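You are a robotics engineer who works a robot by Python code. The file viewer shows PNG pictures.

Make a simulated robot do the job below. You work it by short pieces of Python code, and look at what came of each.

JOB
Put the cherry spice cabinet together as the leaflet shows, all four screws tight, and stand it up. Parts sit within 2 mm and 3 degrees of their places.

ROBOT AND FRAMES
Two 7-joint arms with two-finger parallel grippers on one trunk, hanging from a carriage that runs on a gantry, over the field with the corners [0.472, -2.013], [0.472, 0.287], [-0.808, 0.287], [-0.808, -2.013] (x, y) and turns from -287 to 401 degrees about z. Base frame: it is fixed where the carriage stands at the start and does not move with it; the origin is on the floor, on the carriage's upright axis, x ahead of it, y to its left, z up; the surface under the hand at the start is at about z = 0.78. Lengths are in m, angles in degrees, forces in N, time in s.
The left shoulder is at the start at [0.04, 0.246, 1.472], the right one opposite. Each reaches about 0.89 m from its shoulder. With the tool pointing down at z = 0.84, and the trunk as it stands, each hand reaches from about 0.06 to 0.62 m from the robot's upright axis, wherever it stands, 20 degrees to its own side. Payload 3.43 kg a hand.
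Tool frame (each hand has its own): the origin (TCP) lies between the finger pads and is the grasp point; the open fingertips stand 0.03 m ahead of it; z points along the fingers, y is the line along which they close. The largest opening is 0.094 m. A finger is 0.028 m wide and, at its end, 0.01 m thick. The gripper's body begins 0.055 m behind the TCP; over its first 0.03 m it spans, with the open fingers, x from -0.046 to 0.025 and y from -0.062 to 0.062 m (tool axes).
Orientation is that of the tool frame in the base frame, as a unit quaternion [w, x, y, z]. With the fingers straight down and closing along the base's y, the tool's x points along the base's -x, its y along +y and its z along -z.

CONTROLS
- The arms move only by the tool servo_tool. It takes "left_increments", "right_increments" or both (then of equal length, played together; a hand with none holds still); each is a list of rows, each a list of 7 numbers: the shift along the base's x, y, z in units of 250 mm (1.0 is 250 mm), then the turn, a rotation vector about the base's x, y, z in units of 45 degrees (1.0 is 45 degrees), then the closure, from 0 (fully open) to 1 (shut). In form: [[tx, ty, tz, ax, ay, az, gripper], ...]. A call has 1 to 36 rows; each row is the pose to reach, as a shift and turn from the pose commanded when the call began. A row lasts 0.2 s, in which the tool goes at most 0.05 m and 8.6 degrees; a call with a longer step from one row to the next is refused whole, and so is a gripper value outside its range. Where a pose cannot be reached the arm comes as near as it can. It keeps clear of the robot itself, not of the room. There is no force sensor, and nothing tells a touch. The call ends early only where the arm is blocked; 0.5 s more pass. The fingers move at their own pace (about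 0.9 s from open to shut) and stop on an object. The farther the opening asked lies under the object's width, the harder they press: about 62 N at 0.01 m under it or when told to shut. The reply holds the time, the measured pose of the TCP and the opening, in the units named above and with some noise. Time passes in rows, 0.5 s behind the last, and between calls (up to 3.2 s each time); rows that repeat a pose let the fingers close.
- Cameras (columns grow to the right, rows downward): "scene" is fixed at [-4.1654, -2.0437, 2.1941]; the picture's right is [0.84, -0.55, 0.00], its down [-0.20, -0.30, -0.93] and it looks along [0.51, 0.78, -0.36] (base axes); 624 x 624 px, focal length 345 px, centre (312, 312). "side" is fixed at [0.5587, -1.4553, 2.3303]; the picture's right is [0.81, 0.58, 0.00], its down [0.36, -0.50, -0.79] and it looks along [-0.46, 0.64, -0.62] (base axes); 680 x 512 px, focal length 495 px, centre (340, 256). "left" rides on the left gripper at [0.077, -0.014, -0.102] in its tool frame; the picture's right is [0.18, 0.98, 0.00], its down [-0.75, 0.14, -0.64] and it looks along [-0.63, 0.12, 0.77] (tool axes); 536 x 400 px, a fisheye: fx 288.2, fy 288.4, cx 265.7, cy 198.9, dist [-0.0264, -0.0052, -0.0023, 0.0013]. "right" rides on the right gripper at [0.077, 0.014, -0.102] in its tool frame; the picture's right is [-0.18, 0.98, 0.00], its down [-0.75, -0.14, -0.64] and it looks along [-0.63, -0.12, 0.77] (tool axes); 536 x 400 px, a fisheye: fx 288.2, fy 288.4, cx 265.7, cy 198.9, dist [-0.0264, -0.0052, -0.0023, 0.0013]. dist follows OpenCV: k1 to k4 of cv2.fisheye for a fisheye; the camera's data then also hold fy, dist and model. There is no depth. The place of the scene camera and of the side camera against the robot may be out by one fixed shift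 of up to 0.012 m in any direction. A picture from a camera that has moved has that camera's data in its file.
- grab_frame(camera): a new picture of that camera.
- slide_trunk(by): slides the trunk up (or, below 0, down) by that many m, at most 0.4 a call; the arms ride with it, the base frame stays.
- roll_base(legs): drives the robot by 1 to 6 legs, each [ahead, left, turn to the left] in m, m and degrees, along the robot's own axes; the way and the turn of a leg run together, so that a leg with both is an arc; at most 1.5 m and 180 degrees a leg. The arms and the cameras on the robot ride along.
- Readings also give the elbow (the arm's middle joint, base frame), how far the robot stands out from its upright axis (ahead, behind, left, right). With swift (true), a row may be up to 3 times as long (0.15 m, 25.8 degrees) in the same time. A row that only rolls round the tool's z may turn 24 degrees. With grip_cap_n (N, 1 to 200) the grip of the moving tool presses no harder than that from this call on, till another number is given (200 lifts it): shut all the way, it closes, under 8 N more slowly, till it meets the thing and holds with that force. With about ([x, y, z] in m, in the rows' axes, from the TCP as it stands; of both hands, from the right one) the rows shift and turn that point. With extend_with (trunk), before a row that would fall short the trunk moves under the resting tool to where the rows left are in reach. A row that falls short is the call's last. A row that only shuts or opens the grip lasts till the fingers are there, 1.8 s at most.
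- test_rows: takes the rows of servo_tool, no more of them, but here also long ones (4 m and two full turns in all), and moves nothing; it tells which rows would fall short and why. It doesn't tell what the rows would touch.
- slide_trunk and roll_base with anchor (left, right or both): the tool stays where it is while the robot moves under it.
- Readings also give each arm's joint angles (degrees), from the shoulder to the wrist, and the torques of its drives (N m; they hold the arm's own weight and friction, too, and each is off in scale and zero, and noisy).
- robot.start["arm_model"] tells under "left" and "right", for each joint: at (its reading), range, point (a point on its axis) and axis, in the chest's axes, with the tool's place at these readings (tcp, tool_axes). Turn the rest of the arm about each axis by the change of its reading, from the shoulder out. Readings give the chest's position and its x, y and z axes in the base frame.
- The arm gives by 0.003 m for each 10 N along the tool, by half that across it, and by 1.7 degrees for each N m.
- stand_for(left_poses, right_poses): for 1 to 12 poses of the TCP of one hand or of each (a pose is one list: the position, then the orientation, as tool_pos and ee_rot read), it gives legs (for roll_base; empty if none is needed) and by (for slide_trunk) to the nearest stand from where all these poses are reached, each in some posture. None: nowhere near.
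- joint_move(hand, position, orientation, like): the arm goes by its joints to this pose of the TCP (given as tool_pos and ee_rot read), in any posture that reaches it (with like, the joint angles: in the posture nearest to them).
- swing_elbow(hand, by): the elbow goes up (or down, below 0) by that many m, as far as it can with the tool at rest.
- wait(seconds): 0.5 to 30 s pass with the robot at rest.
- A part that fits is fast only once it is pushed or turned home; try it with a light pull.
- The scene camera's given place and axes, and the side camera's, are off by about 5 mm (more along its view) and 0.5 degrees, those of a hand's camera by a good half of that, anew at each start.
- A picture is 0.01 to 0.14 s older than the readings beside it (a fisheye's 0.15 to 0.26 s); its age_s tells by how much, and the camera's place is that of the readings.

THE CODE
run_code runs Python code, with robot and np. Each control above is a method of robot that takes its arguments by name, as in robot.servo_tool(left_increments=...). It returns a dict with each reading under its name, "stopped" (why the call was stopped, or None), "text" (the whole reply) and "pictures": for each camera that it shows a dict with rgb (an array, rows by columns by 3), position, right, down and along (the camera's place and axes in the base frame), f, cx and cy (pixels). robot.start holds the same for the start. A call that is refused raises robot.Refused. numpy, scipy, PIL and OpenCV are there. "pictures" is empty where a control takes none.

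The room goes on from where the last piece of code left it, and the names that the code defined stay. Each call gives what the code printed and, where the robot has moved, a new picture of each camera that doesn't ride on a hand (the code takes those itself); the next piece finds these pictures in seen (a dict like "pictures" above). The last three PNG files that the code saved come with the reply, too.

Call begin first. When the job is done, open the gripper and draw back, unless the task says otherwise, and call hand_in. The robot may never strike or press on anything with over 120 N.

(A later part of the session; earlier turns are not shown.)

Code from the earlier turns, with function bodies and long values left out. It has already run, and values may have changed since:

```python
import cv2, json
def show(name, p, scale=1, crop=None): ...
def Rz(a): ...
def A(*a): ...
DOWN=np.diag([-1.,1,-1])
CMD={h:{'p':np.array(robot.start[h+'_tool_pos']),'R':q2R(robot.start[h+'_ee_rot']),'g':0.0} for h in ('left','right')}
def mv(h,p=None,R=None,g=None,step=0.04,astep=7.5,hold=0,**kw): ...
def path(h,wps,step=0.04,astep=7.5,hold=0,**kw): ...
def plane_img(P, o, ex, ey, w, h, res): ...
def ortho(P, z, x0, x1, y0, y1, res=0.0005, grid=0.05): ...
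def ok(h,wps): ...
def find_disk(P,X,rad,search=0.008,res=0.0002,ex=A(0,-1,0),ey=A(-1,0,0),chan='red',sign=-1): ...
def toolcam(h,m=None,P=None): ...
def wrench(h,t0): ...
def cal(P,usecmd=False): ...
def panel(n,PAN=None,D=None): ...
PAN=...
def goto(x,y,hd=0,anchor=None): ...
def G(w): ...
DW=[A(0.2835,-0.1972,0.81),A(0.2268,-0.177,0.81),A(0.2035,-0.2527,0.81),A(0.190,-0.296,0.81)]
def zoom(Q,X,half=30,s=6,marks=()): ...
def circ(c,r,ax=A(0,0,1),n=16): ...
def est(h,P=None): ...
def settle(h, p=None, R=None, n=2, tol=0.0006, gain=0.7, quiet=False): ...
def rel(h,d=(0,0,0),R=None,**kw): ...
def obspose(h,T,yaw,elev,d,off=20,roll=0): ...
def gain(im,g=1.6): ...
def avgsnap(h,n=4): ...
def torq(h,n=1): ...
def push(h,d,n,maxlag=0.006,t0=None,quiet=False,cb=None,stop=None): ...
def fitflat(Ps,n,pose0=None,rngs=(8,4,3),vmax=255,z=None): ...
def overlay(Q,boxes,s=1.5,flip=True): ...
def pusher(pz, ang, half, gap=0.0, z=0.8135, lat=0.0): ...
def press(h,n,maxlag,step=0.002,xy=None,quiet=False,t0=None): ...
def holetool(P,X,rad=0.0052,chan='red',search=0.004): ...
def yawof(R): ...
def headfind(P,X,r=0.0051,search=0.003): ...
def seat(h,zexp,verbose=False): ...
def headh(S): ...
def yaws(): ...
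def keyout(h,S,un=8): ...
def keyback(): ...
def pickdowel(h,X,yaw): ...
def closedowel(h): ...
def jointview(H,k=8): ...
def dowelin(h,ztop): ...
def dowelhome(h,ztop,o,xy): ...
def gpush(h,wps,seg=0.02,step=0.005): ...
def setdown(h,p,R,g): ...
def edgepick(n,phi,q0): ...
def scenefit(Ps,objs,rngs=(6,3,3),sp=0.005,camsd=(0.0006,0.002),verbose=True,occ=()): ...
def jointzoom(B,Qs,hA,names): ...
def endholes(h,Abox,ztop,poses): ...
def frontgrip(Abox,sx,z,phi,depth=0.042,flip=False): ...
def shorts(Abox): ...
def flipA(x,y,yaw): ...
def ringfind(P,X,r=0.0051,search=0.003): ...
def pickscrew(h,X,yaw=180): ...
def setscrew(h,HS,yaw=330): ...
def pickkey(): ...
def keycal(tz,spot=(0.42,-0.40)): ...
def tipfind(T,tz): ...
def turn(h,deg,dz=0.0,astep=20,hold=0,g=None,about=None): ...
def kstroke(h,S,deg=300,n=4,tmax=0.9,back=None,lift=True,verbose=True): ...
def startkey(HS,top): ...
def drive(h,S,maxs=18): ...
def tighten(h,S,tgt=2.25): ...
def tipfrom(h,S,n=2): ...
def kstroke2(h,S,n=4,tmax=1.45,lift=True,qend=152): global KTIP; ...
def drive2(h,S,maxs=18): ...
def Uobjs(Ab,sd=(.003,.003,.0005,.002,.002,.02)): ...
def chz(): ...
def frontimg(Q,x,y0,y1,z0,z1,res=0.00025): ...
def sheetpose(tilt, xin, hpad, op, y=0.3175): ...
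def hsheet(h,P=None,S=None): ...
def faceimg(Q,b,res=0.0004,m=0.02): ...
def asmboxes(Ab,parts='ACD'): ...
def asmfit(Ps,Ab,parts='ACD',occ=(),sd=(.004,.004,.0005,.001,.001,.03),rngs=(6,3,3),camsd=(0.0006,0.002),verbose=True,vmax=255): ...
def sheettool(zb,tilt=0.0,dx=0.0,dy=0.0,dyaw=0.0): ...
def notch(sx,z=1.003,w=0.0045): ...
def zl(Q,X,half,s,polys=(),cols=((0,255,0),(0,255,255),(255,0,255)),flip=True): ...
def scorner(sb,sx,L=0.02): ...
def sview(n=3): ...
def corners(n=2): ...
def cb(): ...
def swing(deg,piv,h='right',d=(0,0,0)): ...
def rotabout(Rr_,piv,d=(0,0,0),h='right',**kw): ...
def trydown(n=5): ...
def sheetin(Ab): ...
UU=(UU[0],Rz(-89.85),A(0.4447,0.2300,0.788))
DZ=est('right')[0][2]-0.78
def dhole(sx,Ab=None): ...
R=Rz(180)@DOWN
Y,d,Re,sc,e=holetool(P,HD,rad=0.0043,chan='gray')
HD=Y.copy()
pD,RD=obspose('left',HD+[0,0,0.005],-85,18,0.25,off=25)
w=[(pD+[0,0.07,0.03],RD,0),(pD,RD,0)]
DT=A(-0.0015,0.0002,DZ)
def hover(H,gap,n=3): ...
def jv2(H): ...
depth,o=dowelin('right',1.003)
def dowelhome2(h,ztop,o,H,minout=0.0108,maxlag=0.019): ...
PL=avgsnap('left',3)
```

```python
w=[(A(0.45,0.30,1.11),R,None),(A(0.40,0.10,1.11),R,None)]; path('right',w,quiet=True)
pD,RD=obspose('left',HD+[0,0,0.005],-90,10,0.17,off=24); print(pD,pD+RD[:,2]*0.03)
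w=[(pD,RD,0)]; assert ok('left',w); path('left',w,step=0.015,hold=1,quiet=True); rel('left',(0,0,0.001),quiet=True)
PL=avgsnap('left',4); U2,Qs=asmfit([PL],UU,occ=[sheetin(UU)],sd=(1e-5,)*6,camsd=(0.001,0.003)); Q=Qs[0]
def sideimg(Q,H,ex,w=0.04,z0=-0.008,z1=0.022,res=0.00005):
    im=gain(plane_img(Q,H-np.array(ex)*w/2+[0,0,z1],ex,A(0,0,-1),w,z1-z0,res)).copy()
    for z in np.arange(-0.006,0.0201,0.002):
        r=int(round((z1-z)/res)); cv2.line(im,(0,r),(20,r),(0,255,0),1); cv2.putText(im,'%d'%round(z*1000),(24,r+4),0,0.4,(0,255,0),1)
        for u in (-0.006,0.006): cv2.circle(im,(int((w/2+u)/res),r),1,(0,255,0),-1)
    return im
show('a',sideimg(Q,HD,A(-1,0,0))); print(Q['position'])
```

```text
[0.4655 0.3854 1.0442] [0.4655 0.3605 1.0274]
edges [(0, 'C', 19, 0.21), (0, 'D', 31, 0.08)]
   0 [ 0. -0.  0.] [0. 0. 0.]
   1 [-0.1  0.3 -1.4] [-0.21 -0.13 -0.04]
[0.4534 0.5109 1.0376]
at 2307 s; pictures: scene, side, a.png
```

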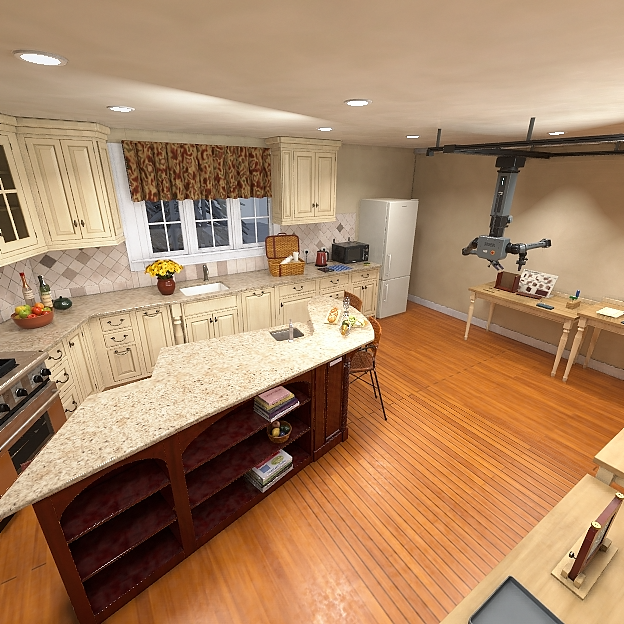

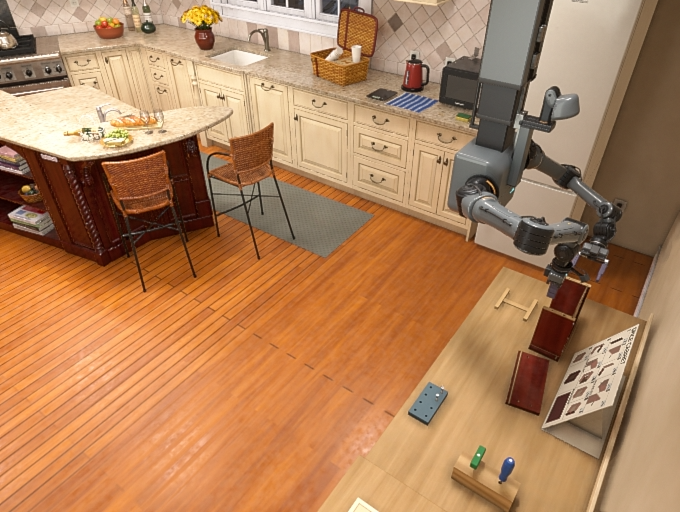

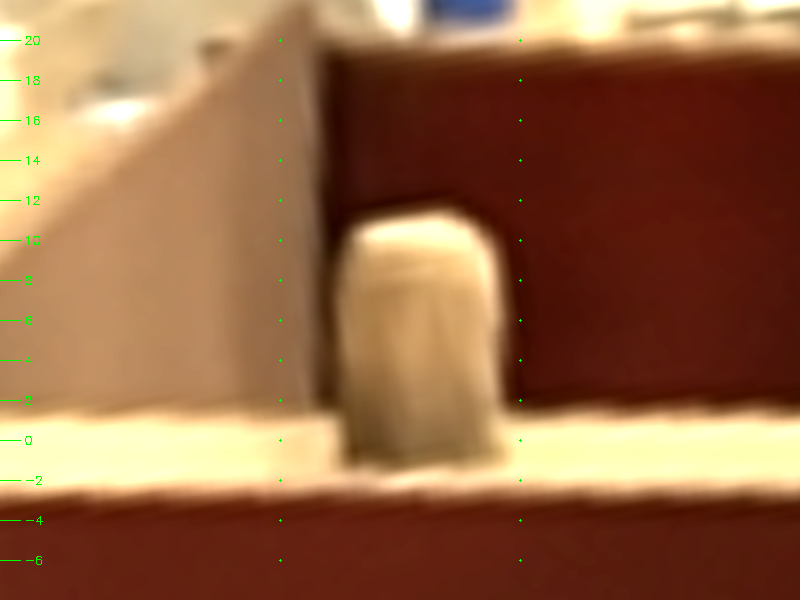

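```python
pD2,RD2=obspose('left',HD+[0,0,0.005],-88,12,0.24,off=24); mv('left',pD2,RD2,step=0.02,hold=1,quiet=True)
HD=HD+[-0.001,0,0]
path('right',[(A(0.45,0.30,1.10),R,1),(HD+[0,0,0.07],R,1)],quiet=True); mv('right',HD+[0,0,0.047],step=0.006,quiet=True); settle('right',HD+[0,0,0.047],R,n=1,quiet=True)
def presslog(h,H,ztop,step,n,maxlag,minout):
    log=[]; t0=torq(h,2)
    for i in range(n):
        e=est(h)[0]; adj=(H-e)*[1,1,0]; adj=adj*0.4*(np.linalg.norm(adj)>0.001)
        rel(h,A(0,0,-step)+adj,quiet=True); e=est(h)[0]; lag=e[2]-CMD[h]['p'][2]; out=e[2]-0.03-ztop; log.append((round(float(out*1000),1),round(float(lag*1000),1)))
        if lag>maxlag or out<minout: break
    print(log,np.round(wrench(h,t0)[:3]))
c0=CMD['right']['p'].copy(); presslog('right',HD,1.003,0.002,15,0.0185,0.0078); mv('right',c0+[0,0,0.02],step=0.005,quiet=True)
path('right',[(A(0.45,0.30,1.11),R,None),(A(0.40,0.10,1.11),R,None)],quiet=True)
mv('left',pD,RD,step=0.015,hold=1,quiet=True); rel('left',(0,0,0.001),quiet=True)
PL=avgsnap('left',4); U2,Qs=asmfit([PL],UU,occ=[sheetin(UU)],sd=(1e-5,)*6,camsd=(0.001,0.003)); show('a',sideimg(Qs[0],HD,A(-1,0,0)))
```

```text
[(13.7, -1.6), (12.4, -0.9), (10.7, -0.6), (10.7, 1.3), (9.9, 2.6), (9.9, 4.5), (9.8, 6.4), (9.8, 8.4), (10.5, 11.2), (10.5, 13.1), (10.1, 14.8), (9.4, 16.1), (8.9, 17.6), (8.3, 19.0)] [  7.  10. -51.]
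edges [(0, 'C', 19, 0.12), (0, 'D', 31, 0.09)]
   0 [0. 0. 0.] [ 0.  0. -0.]
   1 [-1.1 -0.1 -1. ] [-0.14 -0.1  -0.13]
at 2327 s; pictures: scene, side, a.png
```

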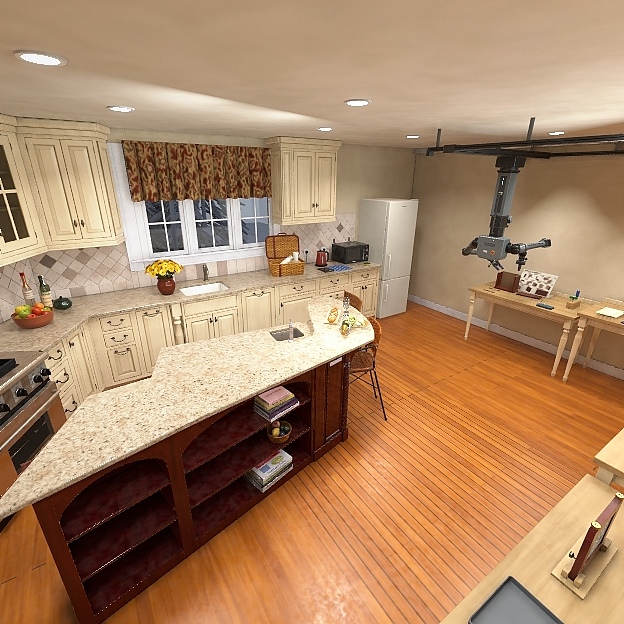

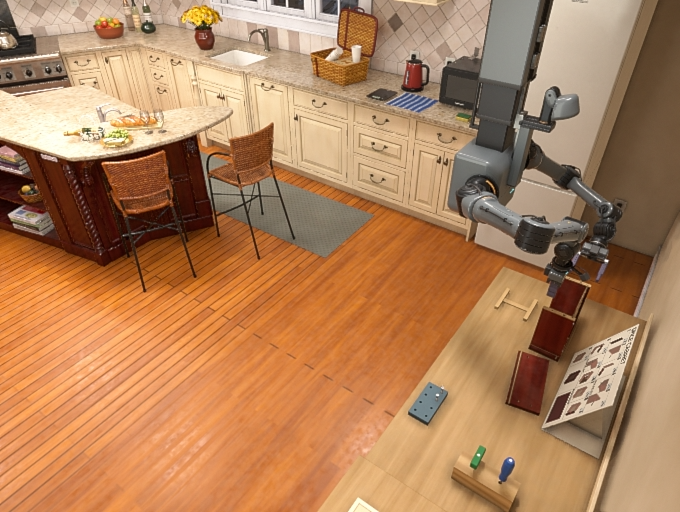

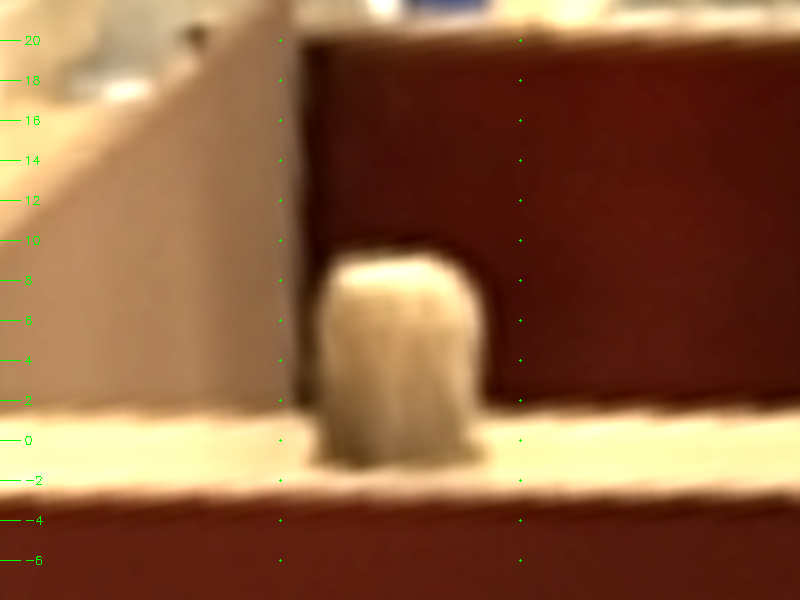

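```python
w=[(A(0.46,0.52,1.12),None,None),(A(0.42,0.64,1.14),Rz(25)@RD,None)]; assert ok('left',w); path('left',w,quiet=True)
goto(-0.05,0.10)
R=Rz(90)@DOWN
w=[(A(0.28,-0.18,1.0),Rz(135)@DOWN,G(0.03)),(A(0.19,-0.27,0.93),R,None)]; assert ok('right',w); path('right',w,hold=1,quiet=True); rel('right',(0,0,-0.001),quiet=True)
tgt=A(DW[3][0],DW[3][1]+0.0105,0.8265)
mv('right',tgt+[0,0,0.032],step=0.015,quiet=True); settle('right',tgt+[0,0,0.032],R,n=2)
P=avgsnap('right',3); Q=cal(P); e,Re=est('right',P)
show('a',np.hstack([gain(ortho(Q,0.81,0.16,0.22,-0.33,-0.26,res=0.0001,grid=0.01)),gain(ortho(Q,0.803,0.16,0.22,-0.33,-0.26,res=0.0001,grid=0.01))])); show('b',P['rgb'])
```

```text
base [-0.0501  0.0929 -0.4   ] chest [-0.0479, 0.0946, 1.4044] [('left', array([0.3527, 0.4507, 1.1389])), ('right', array([ 0.3308, -0.0854,  1.1093]))]
  settle right [-2.7 -2.4  2.5] [0.22 0.25 0.06]
  settle right [-0.5 -1.4 -0.3] [0.26 0.18 0.04]
  settle right [ 1.3  0.2 -0.5] [-0.14 -0.23  0.03]
at 2341 s; pictures: scene, side, a.png, b.png
```

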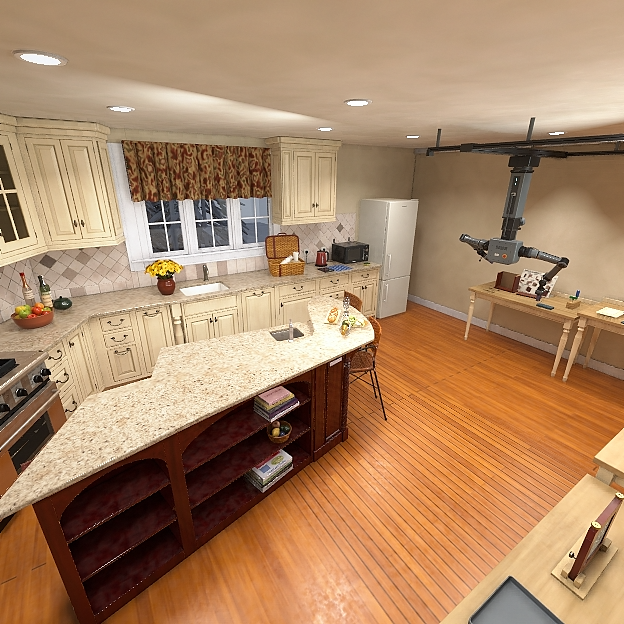

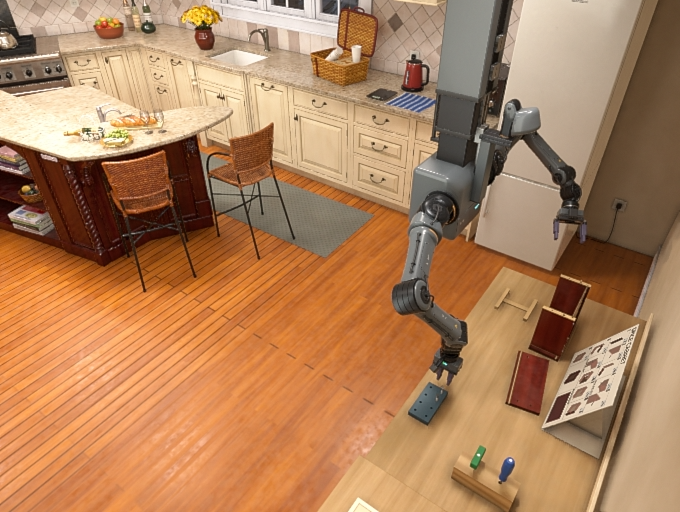

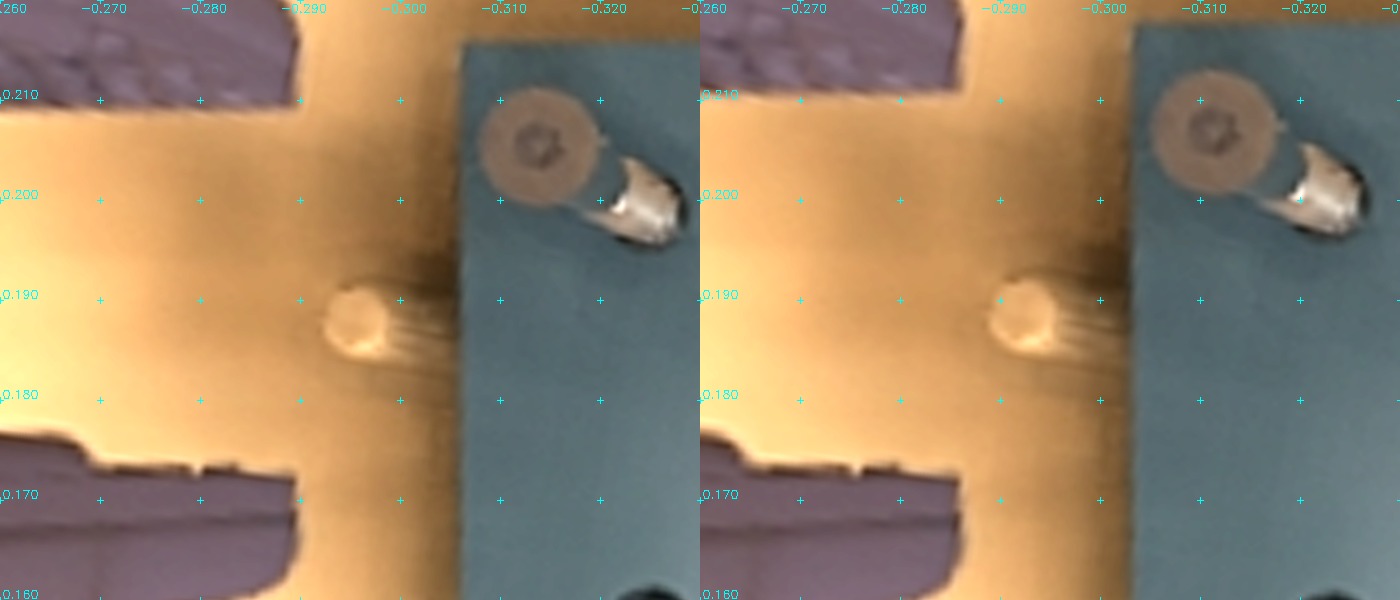

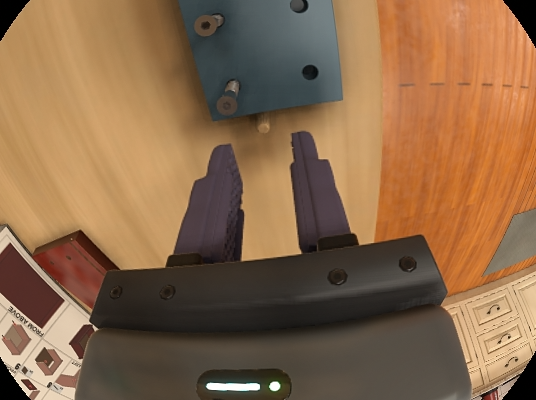

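```python
tgt=A(0.188,-0.2865,0.8265)
settle('right',tgt+[0,0,0.02],R,n=2)
o=push('right',(0,0,-0.005),4,maxlag=0.003); settle('right',tgt,R,n=1)
P=avgsnap('right',3); T=toolcam('right',P=P); e,Re=est('right',P); DZ=e[2]-0.78; xo=-(-0.2957-e[1]); print(e,DZ,xo)
show('a',gain(zoom(T,(xo,0,DZ-0.015),32,10,[circ((xo,0,DZ-0.03),.003),circ((xo,0,DZ),.003)])))
```

```text
settle right [ -0.9  -0.7 -12.5] [-0.14 -0.22  0.03]
  settle right [ 0.3  1.3 -4.8] [-0.12 -0.21  0.04]
  settle right [-0.8  0.8 -1.1] [-0.1  -0.22  0.11]
0 cmd [ 0.1875 -0.2879  0.843 ] at [ 0.1879 -0.2862  0.8435] lag 0.5 F [ 1.  1. -4.] rot [-0.   0.1 -0. ] 
1 cmd [ 0.1875 -0.2879  0.838 ] at [ 0.1885 -0.2877  0.8379] lag -0.1 F [-1.  0. -1.] rot [-0.1  0.1 -0.1] 
2 cmd [ 0.1875 -0.2879  0.833 ] at [ 0.1881 -0.2875  0.8318] lag -1.2 F [ 0. -0. -0.] rot [-0.   0.  -0.1] 
3 cmd [ 0.1875 -0.2879  0.828 ] at [ 0.1888 -0.2882  0.828 ] lag 0.0 F [ 0.  0. -4.] rot [-0.1  0.1 -0.1] 
  settle right [-0.7  1.5 -1.5] [-0.11 -0.21  0.04]
  settle right [ 0.1  0.9 -0.5] [-0.12 -0.18  0.06]
[ 0.1879 -0.2875  0.827 ] 0.04698256671191192 0.00820765347079605
at 2349 s; pictures: scene, side, a.png
```

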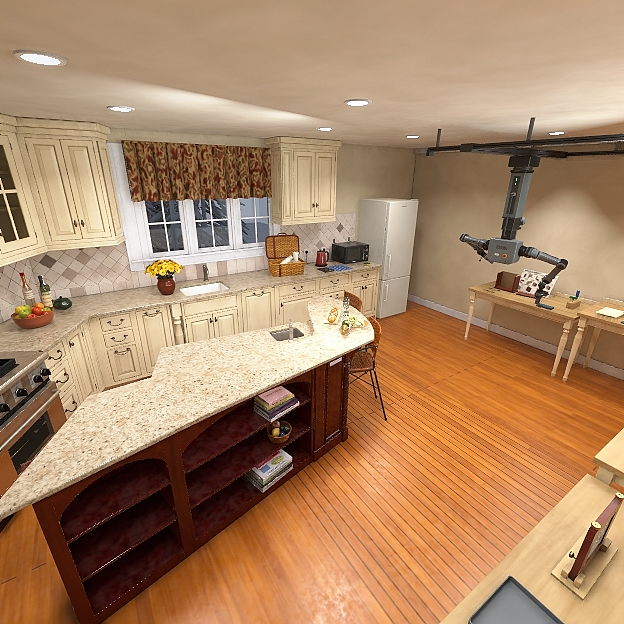

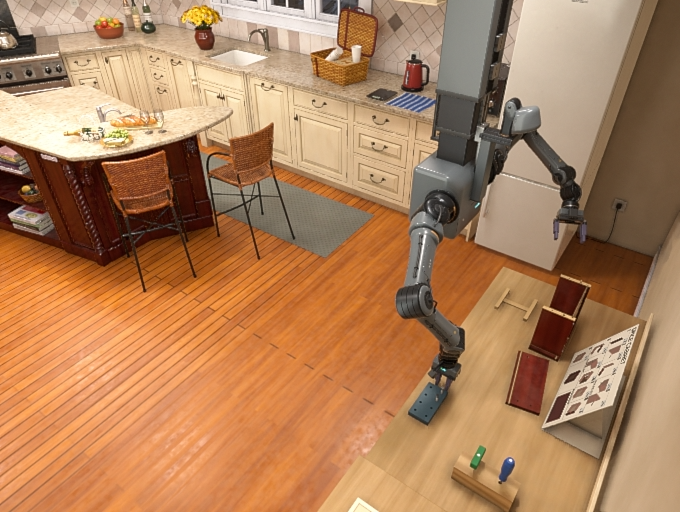

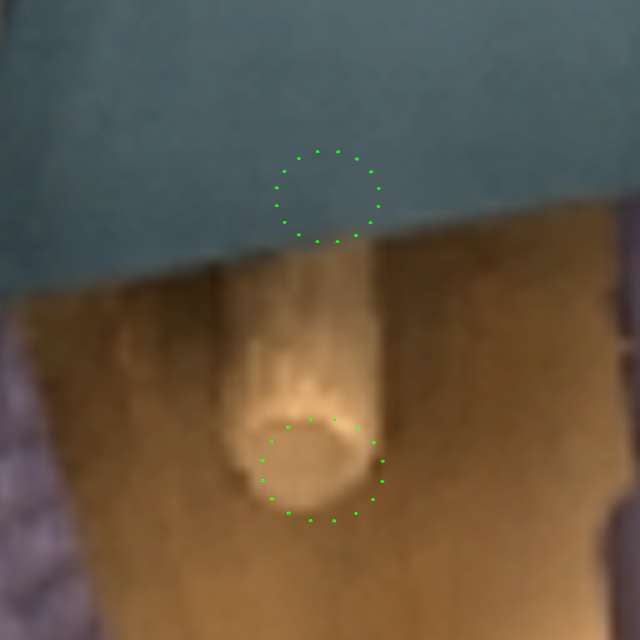

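```python
rel('right',(0.001,0.0003,0),quiet=True); e=est('right')[0]; DZ=e[2]-0.78; xo=0.2960+e[1]; print(e,xo)
mv('right',g=G(0.013),hold=2,quiet=True); mv('right',g=1,hold=5,grip_cap_n=7,quiet=True); mv('right',g=1,hold=3,grip_cap_n=200)
rel('right',(0,0.002,0.012),step=0.003,quiet=True); rel('right',(0,0.004,0.05),step=0.015,hold=1,quiet=True)
P=avgsnap('right',3); T=toolcam('right',P=P)
show('a',gain(zoom(T,(xo,0,DZ-0.015),32,10,[circ((xo,0,DZ-0.03),.003),circ((xo,0,DZ),.003),circ((xo,0,DZ-0.001),.004)])))
R=Rz(180)@DOWN
w=[(A(0.27,-0.20,0.97),Rz(135)@DOWN,None),(A(0.36,-0.08,1.11),R,None)]; assert ok('right',w); path('right',w,quiet=True)
goto(0.0,0.18)
HC=dhole(1); DT=A(xo,0,DZ); tg=HC-R@DT
w=[(tg+[0,0,0.05],R,None)]; assert ok('right',w+[(tg-[0,0,0.03],R,None)])
path('right',w,quiet=True); mv('right',tg+[0,0,0.015],step=0.008,quiet=True); settle('right',tg+[0,0,0.015],R,n=1)
P=avgsnap('right',3); T=toolcam('right',P=P)
Y,d,Re,sc,e=holetool(P,HC,rad=0.0043,chan='gray'); print(Y,HC,d,sc)
show('b',np.hstack([gain(zoom(T,DT,28,10,[circ(DT-[0,0,0.03],.003),circ(DT,.003),circ(DT-[0,0,0.001],.004)])),zoom(cal(P),Y,28,10,[circ(Y,0.0043)])]))
```

```text
[ 0.1891 -0.2863  0.8266] 0.009706915895471568
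right p [ 0.1897 -0.2864  0.8267] err mm [ 1.7  0.1 -0.2] rot [-0.   0.  -0.2] open 0.0061 q [59.9, 68.5, -122.4, 108.1, -32.5, -26.0, 28.5] t 2353.3
base [ 0.0009  0.1776 -0.3   ] chest [0.0001, 0.1782, 1.403] [('left', array([0.4003, 0.5336, 1.1379])), ('right', array([0.4084, 0.002 , 1.1076]))]
  settle right [-0.4 -0.6  1.5] [ 0.04 -0.15 -0.21]
  settle right [-0.4 -0.   0.4] [ 0.06 -0.12 -0.21]
[0.4663 0.1166 1.003 ] [0.465  0.1151 1.003 ] [ 0.0108 -0.0015  0.0611] 0.969031810760498
at 2367 s; pictures: scene, side, a.png, b.png
```

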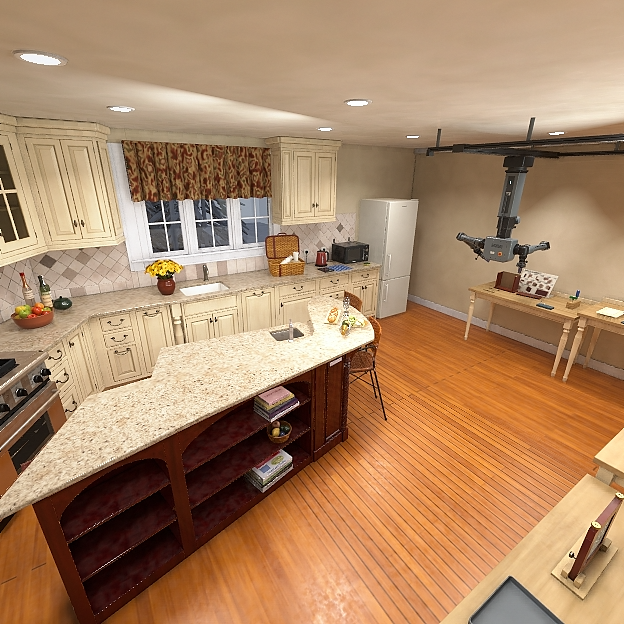

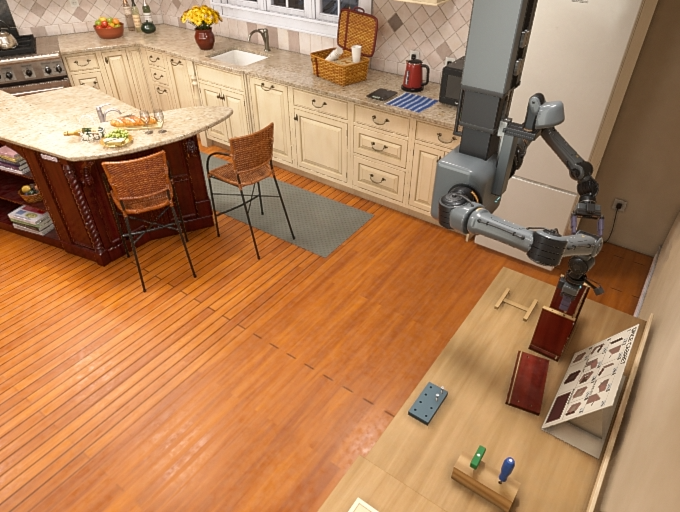

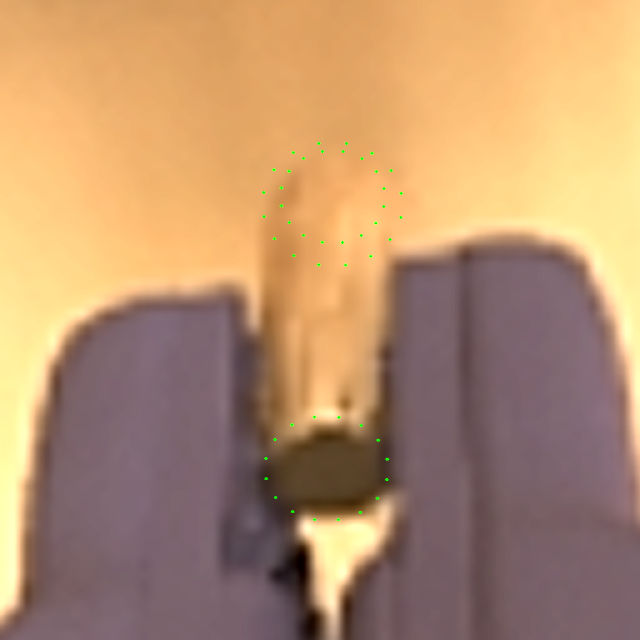

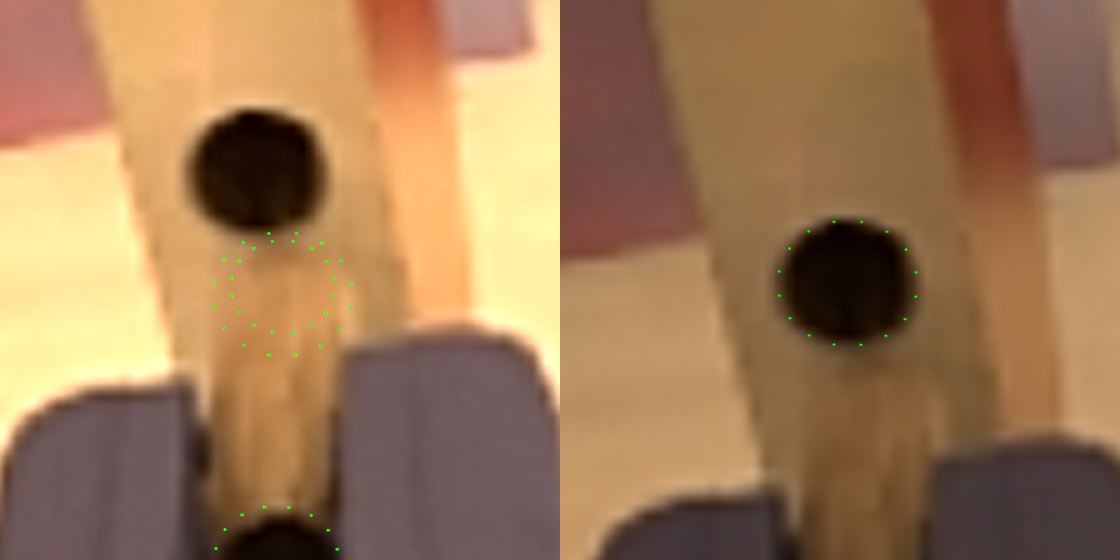

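```python
HC=Y.copy(); DT=A(xo-0.0004,0,DZ)
hover(HC,0.004,4)
P=avgsnap('right',2); e,Re=est('right',P); tip=e+Re@DT; im0=gain(zoom(cal(P),HC,22,12,[circ(HC,.0043),circ(tip,.003)]))
depth,o=dowelin('right',1.003); print(o[-1])
P=avgsnap('right',2); show('a',np.hstack([im0,gain(zoom(cal(P),HC,22,12,[circ(HC,.0043)]))]))
```

```text
hover [  1.4   1.5 -10.5]
   hover [ 0.1  1.2 -2.2]
   hover [ 1.6  0.1 -0.2]
   hover [-1.1 -0.7 -0.3]
[(np.float64(3.2), np.float64(0.0)), (np.float64(1.6), np.float64(-0.2)), (np.float64(0.5), np.float64(0.3)), (np.float64(-1.2), np.float64(0.1)), (np.float64(-2.8), np.float64(-0.1)), (np.float64(-4.0), np.float64(0.3)), (np.float64(-4.3), np.float64(1.5)), (np.float64(-5.6), np.float64(1.6)), (np.float64(-6.0), np.float64(2.7)), (np.float64(-6.3), np.float64(4.0)), (np.float64(-8.6), np.float64(3.2)), (np.float64(-12.3), np.float64(1.0)), (np.float64(-12.3), np.float64(2.5)), (np.float64(-13.9), np.float64(2.4)), (np.float64(-16.3), np.float64(1.4)), (np.float64(-16.6), np.float64(2.7)), (np.float64(-17.0), np.float64(3.8)), (np.float64(-17.1), np.float64(5.2)), (np.float64(-17.1), np.float64(6.7))]
depth mm 17.09483200527362
(array([0.4569, 0.1151, 1.0325]), np.float64(0.006683323965478216), array([  1.6203,  -1.058 , -21.601 ,   0.6512,  -0.5911,  -0.0134]))
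at 2380 s; pictures: scene, side, a.png
```

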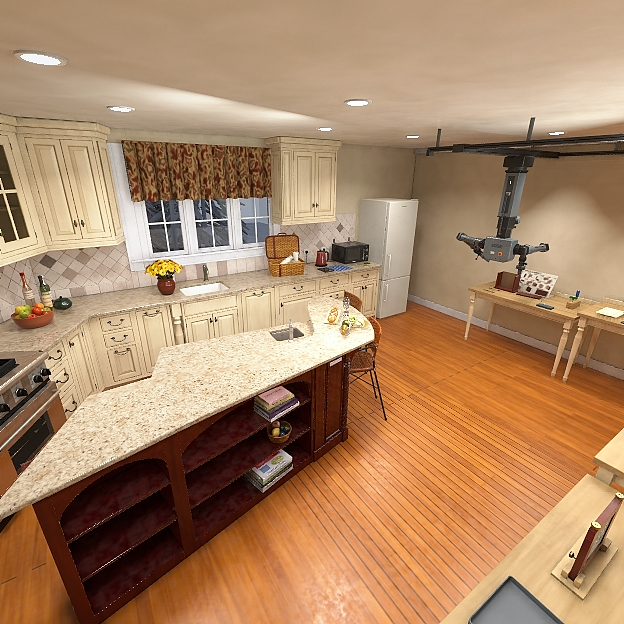

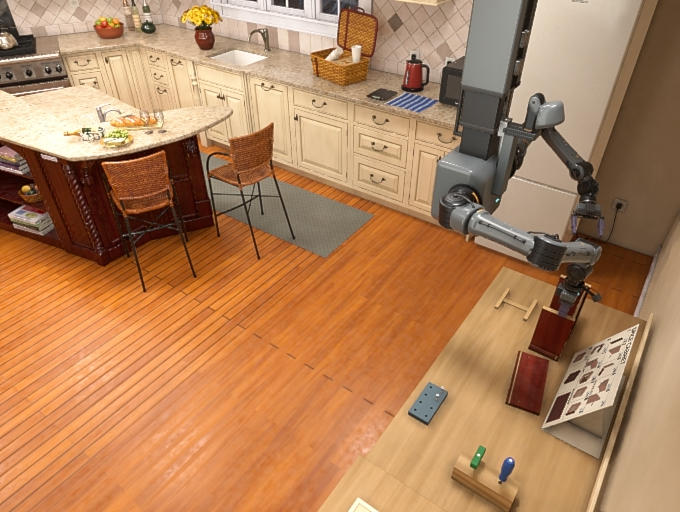

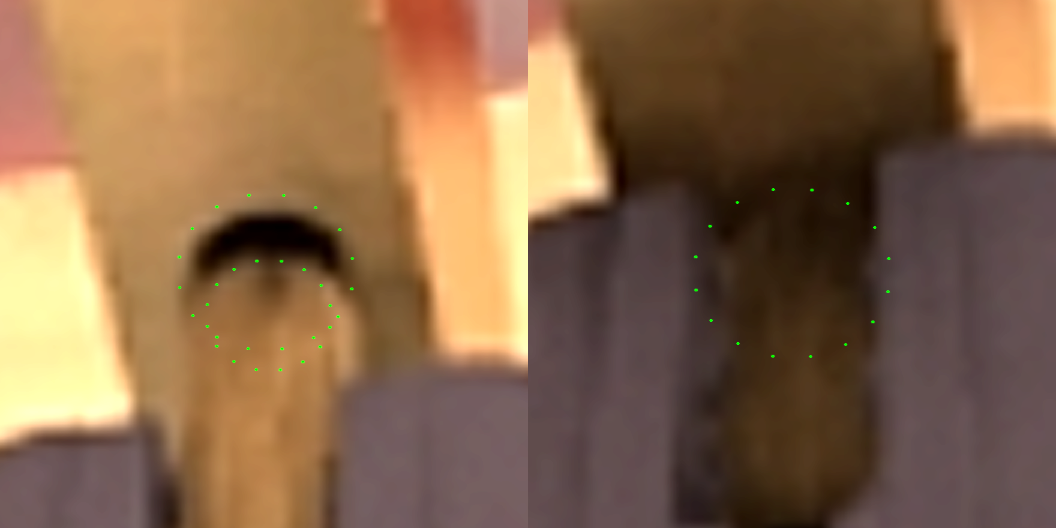

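```python
mv('right',A(*CMD['right']['p'][:2],o[-1][0][2]+0.0005),step=0.004,quiet=True); mv('right',g=G(0.03),hold=3,quiet=True); rel('right',(0,0,0.04),step=0.01,quiet=True); rel('right',(0.009,0,0),hold=1,quiet=True)
P=avgsnap('right',3); Q=cal(P)
show('a',gain(zoom(Q,HC+[0,0,0.012],35,9,[circ(HC,.004),circ(HC+[0,0,0.023],.003)])))
```

```text
at 2385 s; pictures: scene, side, a.png
```

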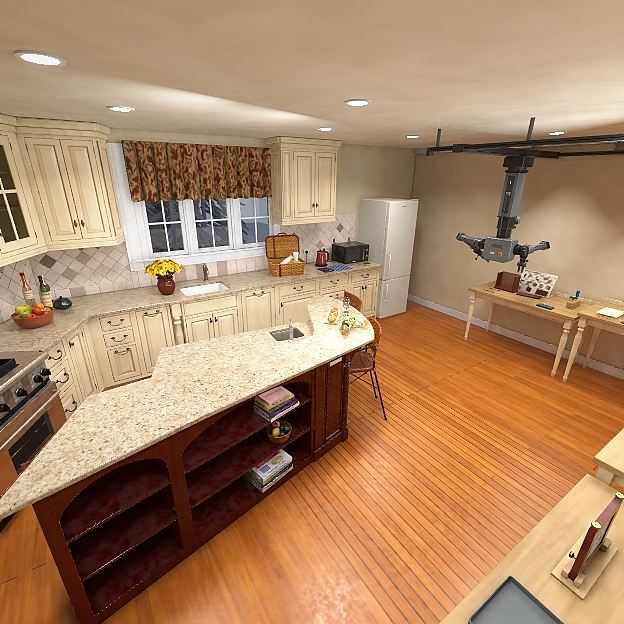

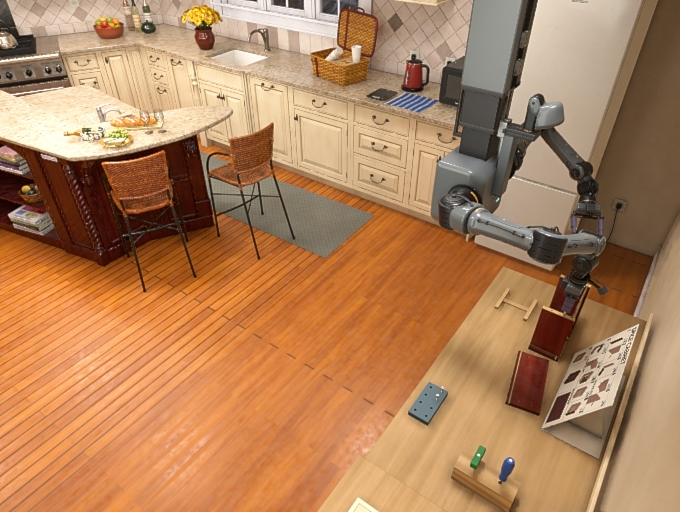

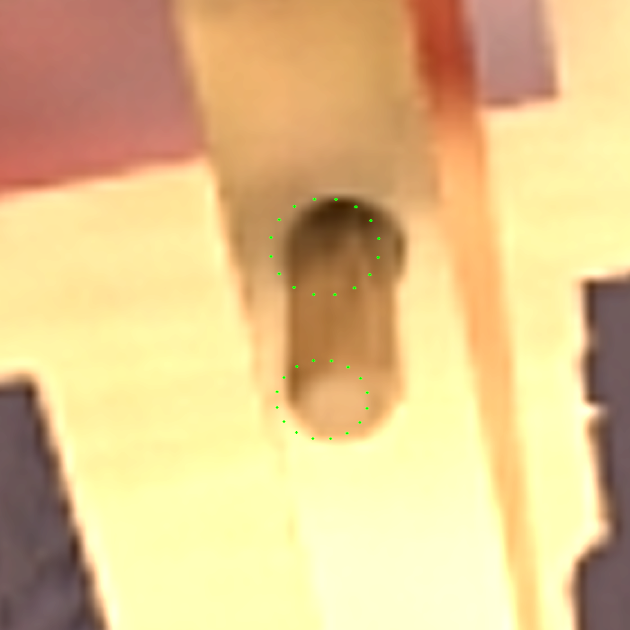

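```python
HC=HC+[0,-0.0013,0]
mv('right',g=1,hold=3,quiet=True); mv('right',HC+[0,0,0.058],step=0.005,quiet=True); settle('right',HC+[0,0,0.058],R,n=1,quiet=True)
c0=CMD['right']['p'].copy(); presslog('right',HC,1.003,0.002,26,0.0225,0.0065); mv('right',c0+[0,0,0.01],step=0.005,quiet=True)
```

```text
[(25.8, -1.5), (25.2, -0.1), (24.0, 0.7), (23.4, 2.1), (23.5, 4.1), (22.2, 4.9), (21.8, 6.5), (19.3, 6.0), (18.5, 7.1), (17.5, 8.2), (16.3, 9.0), (16.5, 11.2), (15.6, 12.3), (14.8, 13.5), (13.4, 14.0), (11.9, 14.6), (11.6, 16.2), (10.4, 17.0), (8.9, 17.6), (8.6, 19.3), (8.6, 21.3), (8.6, 23.3)] [  1.  -5. -61.]
NOTE: ['stopped in row 2 (right hand): the arm was blocked; the commanded pose is now the measured one']
STOPPED stopped in row 2 (right hand): the arm was blocked; the commanded pose is now the measured one
right p [0.4632 0.1159 1.0419] err mm [ -3.3   0.5 -30.4] rot [ 0.3 -0.5  0.1] open 0.0002 q [95.0, 15.8, -113.8, 95.3, -66.6, 2.5, -11.5] t 2402.6
Traceback (most recent call last):
  File "code167", line 4, in <module>
    c0=CMD['right']['p'].copy(); presslog('right',HC,1.003,0.002,26,0.0225,0.0065); mv('right',c0+[0,0,0.01],step=0.005,quiet=True)
                                                                                    ~~^^^^^^^^^^^^^^^^^^^^^^^^^^^^^^^^^^^^^^^^^^^^^
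  File "code2", line 73, in mv
    return play({h:rows},**kw)
  File "code10", line 21, in play
    raise RuntimeError('stopped')
RuntimeError: stopped
at 2403 s; pictures: scene, side
```

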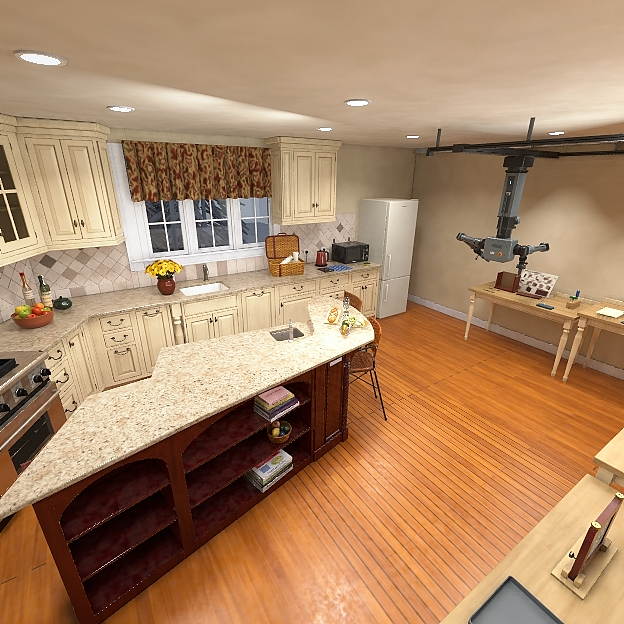

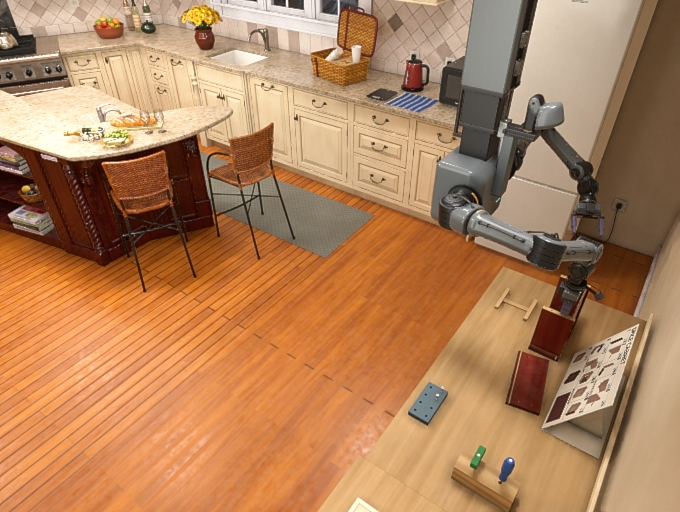

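```python
CMD['right']['R']=R
rel('right',(0,0,0.03),step=0.006,quiet=True); mv('right',(0.45,0.10,1.10),g=0,hold=2,quiet=True); rel('right',(0,0,0.001),quiet=True)
P1=avgsnap('right',2)
print(PAN)
UU2,Qs=asmfit([P1],UU,occ=[sheetin(UU)]); show('a',overlay(Qs[0],list(asmboxes(UU2).values())+[sheetin(UU2),panel('B')],2,flip=False))
```

```text
{'A': array([  0.4495,   0.2306, -90.0988]), 'B': array([  0.4433,  -0.071 , 100.1537]), 'C': array([ 0.1202,  0.0202, 90.1096]), 'D': array([  0.1239,   0.0224, -89.7709])}
edges [(0, 'A', 49, 0.18), (0, 'D', 93, 0.05)]
   0 [-0.9  2.9 -0.5] [-0.01 -0.01  0.21]
   1 [ 0.  -0.1  0.7] [0.07 0.06 0.  ]
at 2407 s; pictures: scene, side, a.png
```

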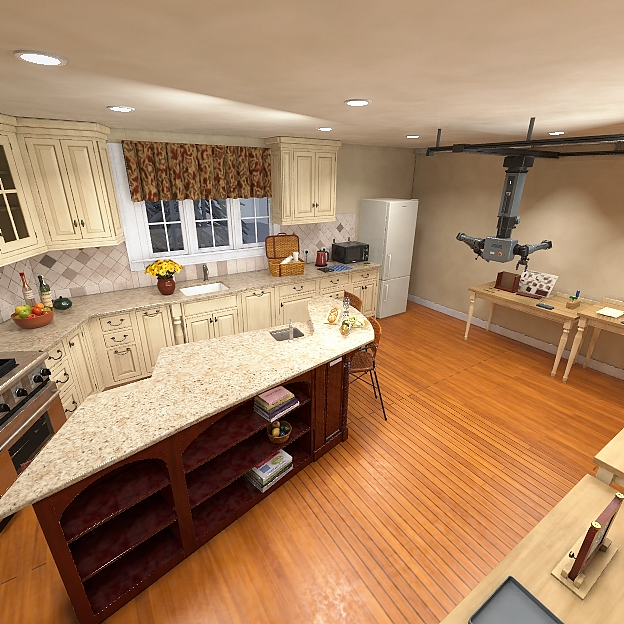

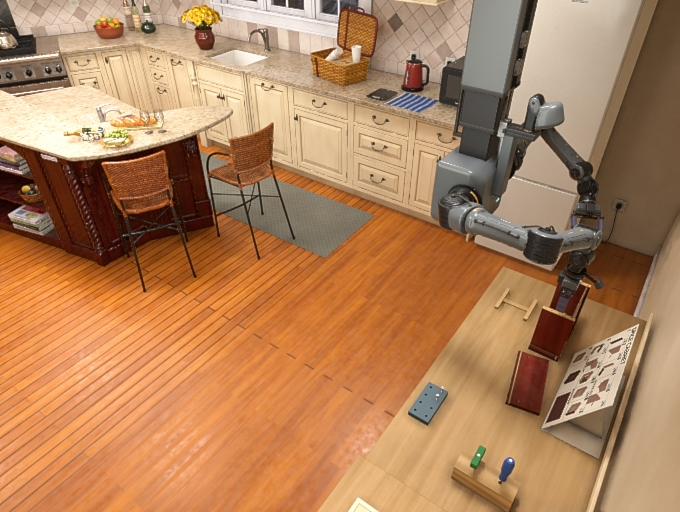

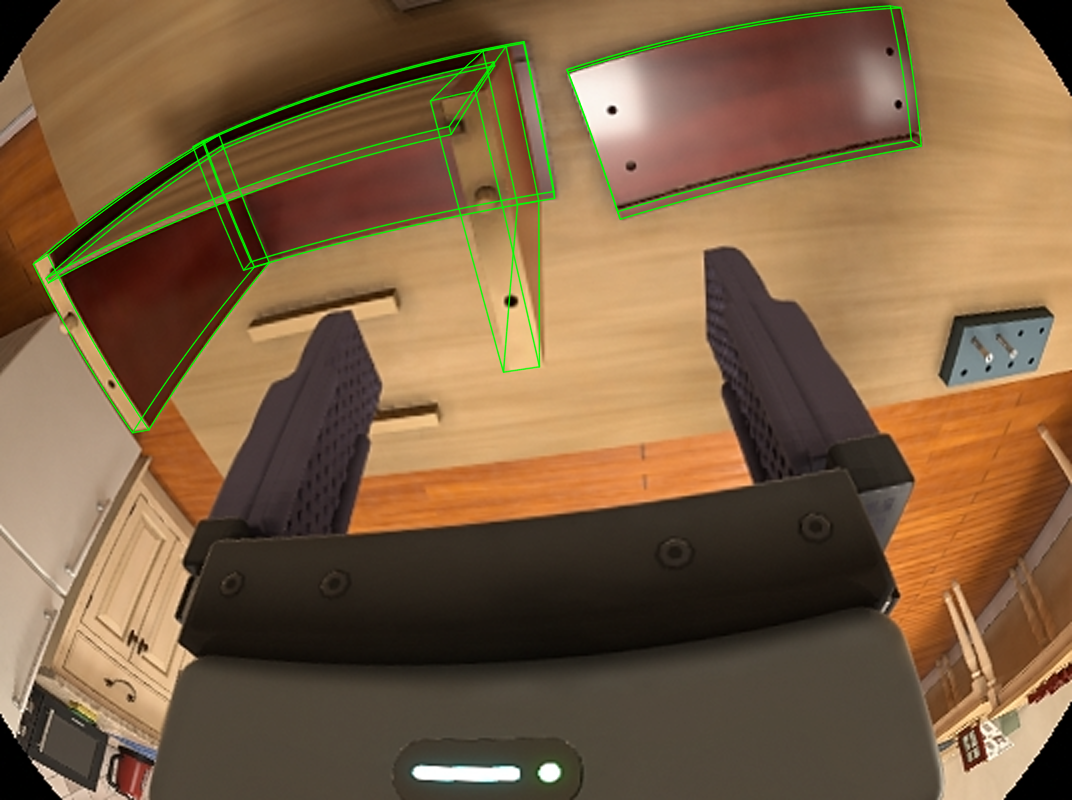

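```python
UU=(UU[0],Rz(-89.75),A(0.4443,0.2312,0.788))
PAN['B']=fitflat([cal(P1)],'B')
mv('right',(0.42,-0.05,1.10),quiet=True)
goto(-0.08,0.13)
pz=PAN['B'].copy()
def pushB(pz,gap=0.0):
    p,R=pusher(pz,90,0.06,gap); return p,R@Rz(180)
# arc from the present pose to yaw 90 at x=0.12
wps=[]; q=pz.copy(); N=16; L=(pz[0]-0.122)
for i in range(N):
    da=(90-pz[2])/12 if i<12 else 0; a=np.radians(q[2]+da/2+90); q=q+A(np.cos(a)*L/N/0.996,np.sin(a)*L/N/0.996,da); wps.append(pushB(q))
print(q,wps[-1][0]); p0,R0=pushB(pz,0.008); print(p0,yawof(R0))
w=[(p0+[-0.03,0,0.2],Rz(95)@DOWN,0),(p0+[-0.02,0,0.15],R0,0),(p0+[0,0,0.05],R0,0),(p0,R0,0)]+[x+(None,) for x in wps[1::3]+wps[-1:]]
print(ok('right',w))
```

```text
B pose [  0.4405  -0.0731 101.2761] n 12 med px 0.10
base [-0.0825  0.1278 -0.5   ] chest [-0.0811, 0.1308, 1.403] [('left', array([0.3215, 0.4848, 1.1375])), ('right', array([ 0.3383, -0.0968,  1.1002]))]
[ 0.1223 -0.0966 90.    ] [ 0.1963 -0.0966  0.8135]
[ 0.521  -0.057   0.8135] 11.276055195966324
right hand would fall short: row 12 (row 12: joint 3 at its end (1 is at the shoulder); short by 0.01 m and 0.0 degrees; another posture of the arm reaches the last pose; with extend_with the robot looks for a place from which the rows are in reach)
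False
at 2410 s; pictures: scene, side
```

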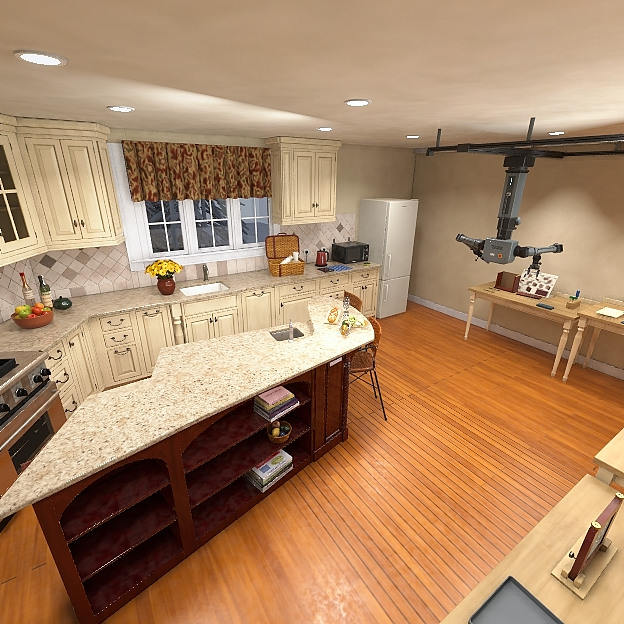

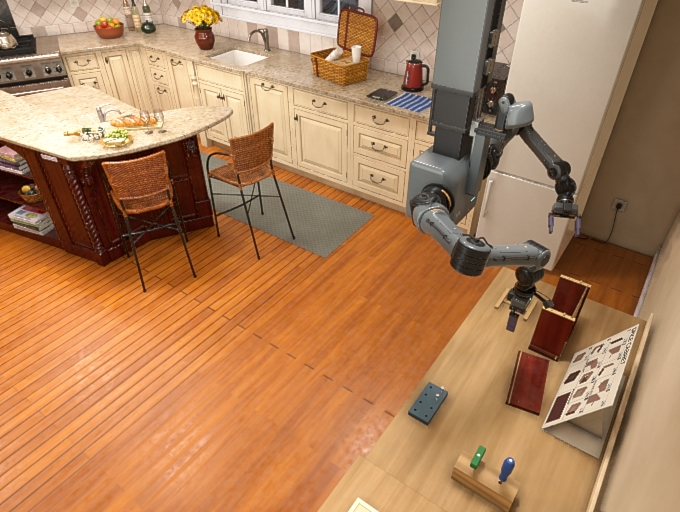

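```python
w=[(A(0.42,-0.08,1.06),Rz(95)@DOWN,0),(A(0.41,-0.075,1.0),Rz(11)@DOWN,0)]; assert ok('right',w); path('right',w,hold=1); rel('right',(0,0,-0.001),quiet=True)
P=avgsnap('right',2); PAN['B']=fitflat([cal(P)],'B',[0.4433,-0.071,100.2]); show('a',overlay(cal(P),[panel('B')],2))
```

```text
right p [ 0.4089 -0.0748  1.0006] err mm [-1.1  0.2  0.6] rot [-0.2  0.1 -0.1] open 0.094 q [82.0, 35.0, -103.0, 90.7, -72.7, -6.8, 134.1] t 2415.2
B pose [  0.4403  -0.0706 100.4081] n 80 med px 0.08
at 2416 s; pictures: scene, side, a.png
```

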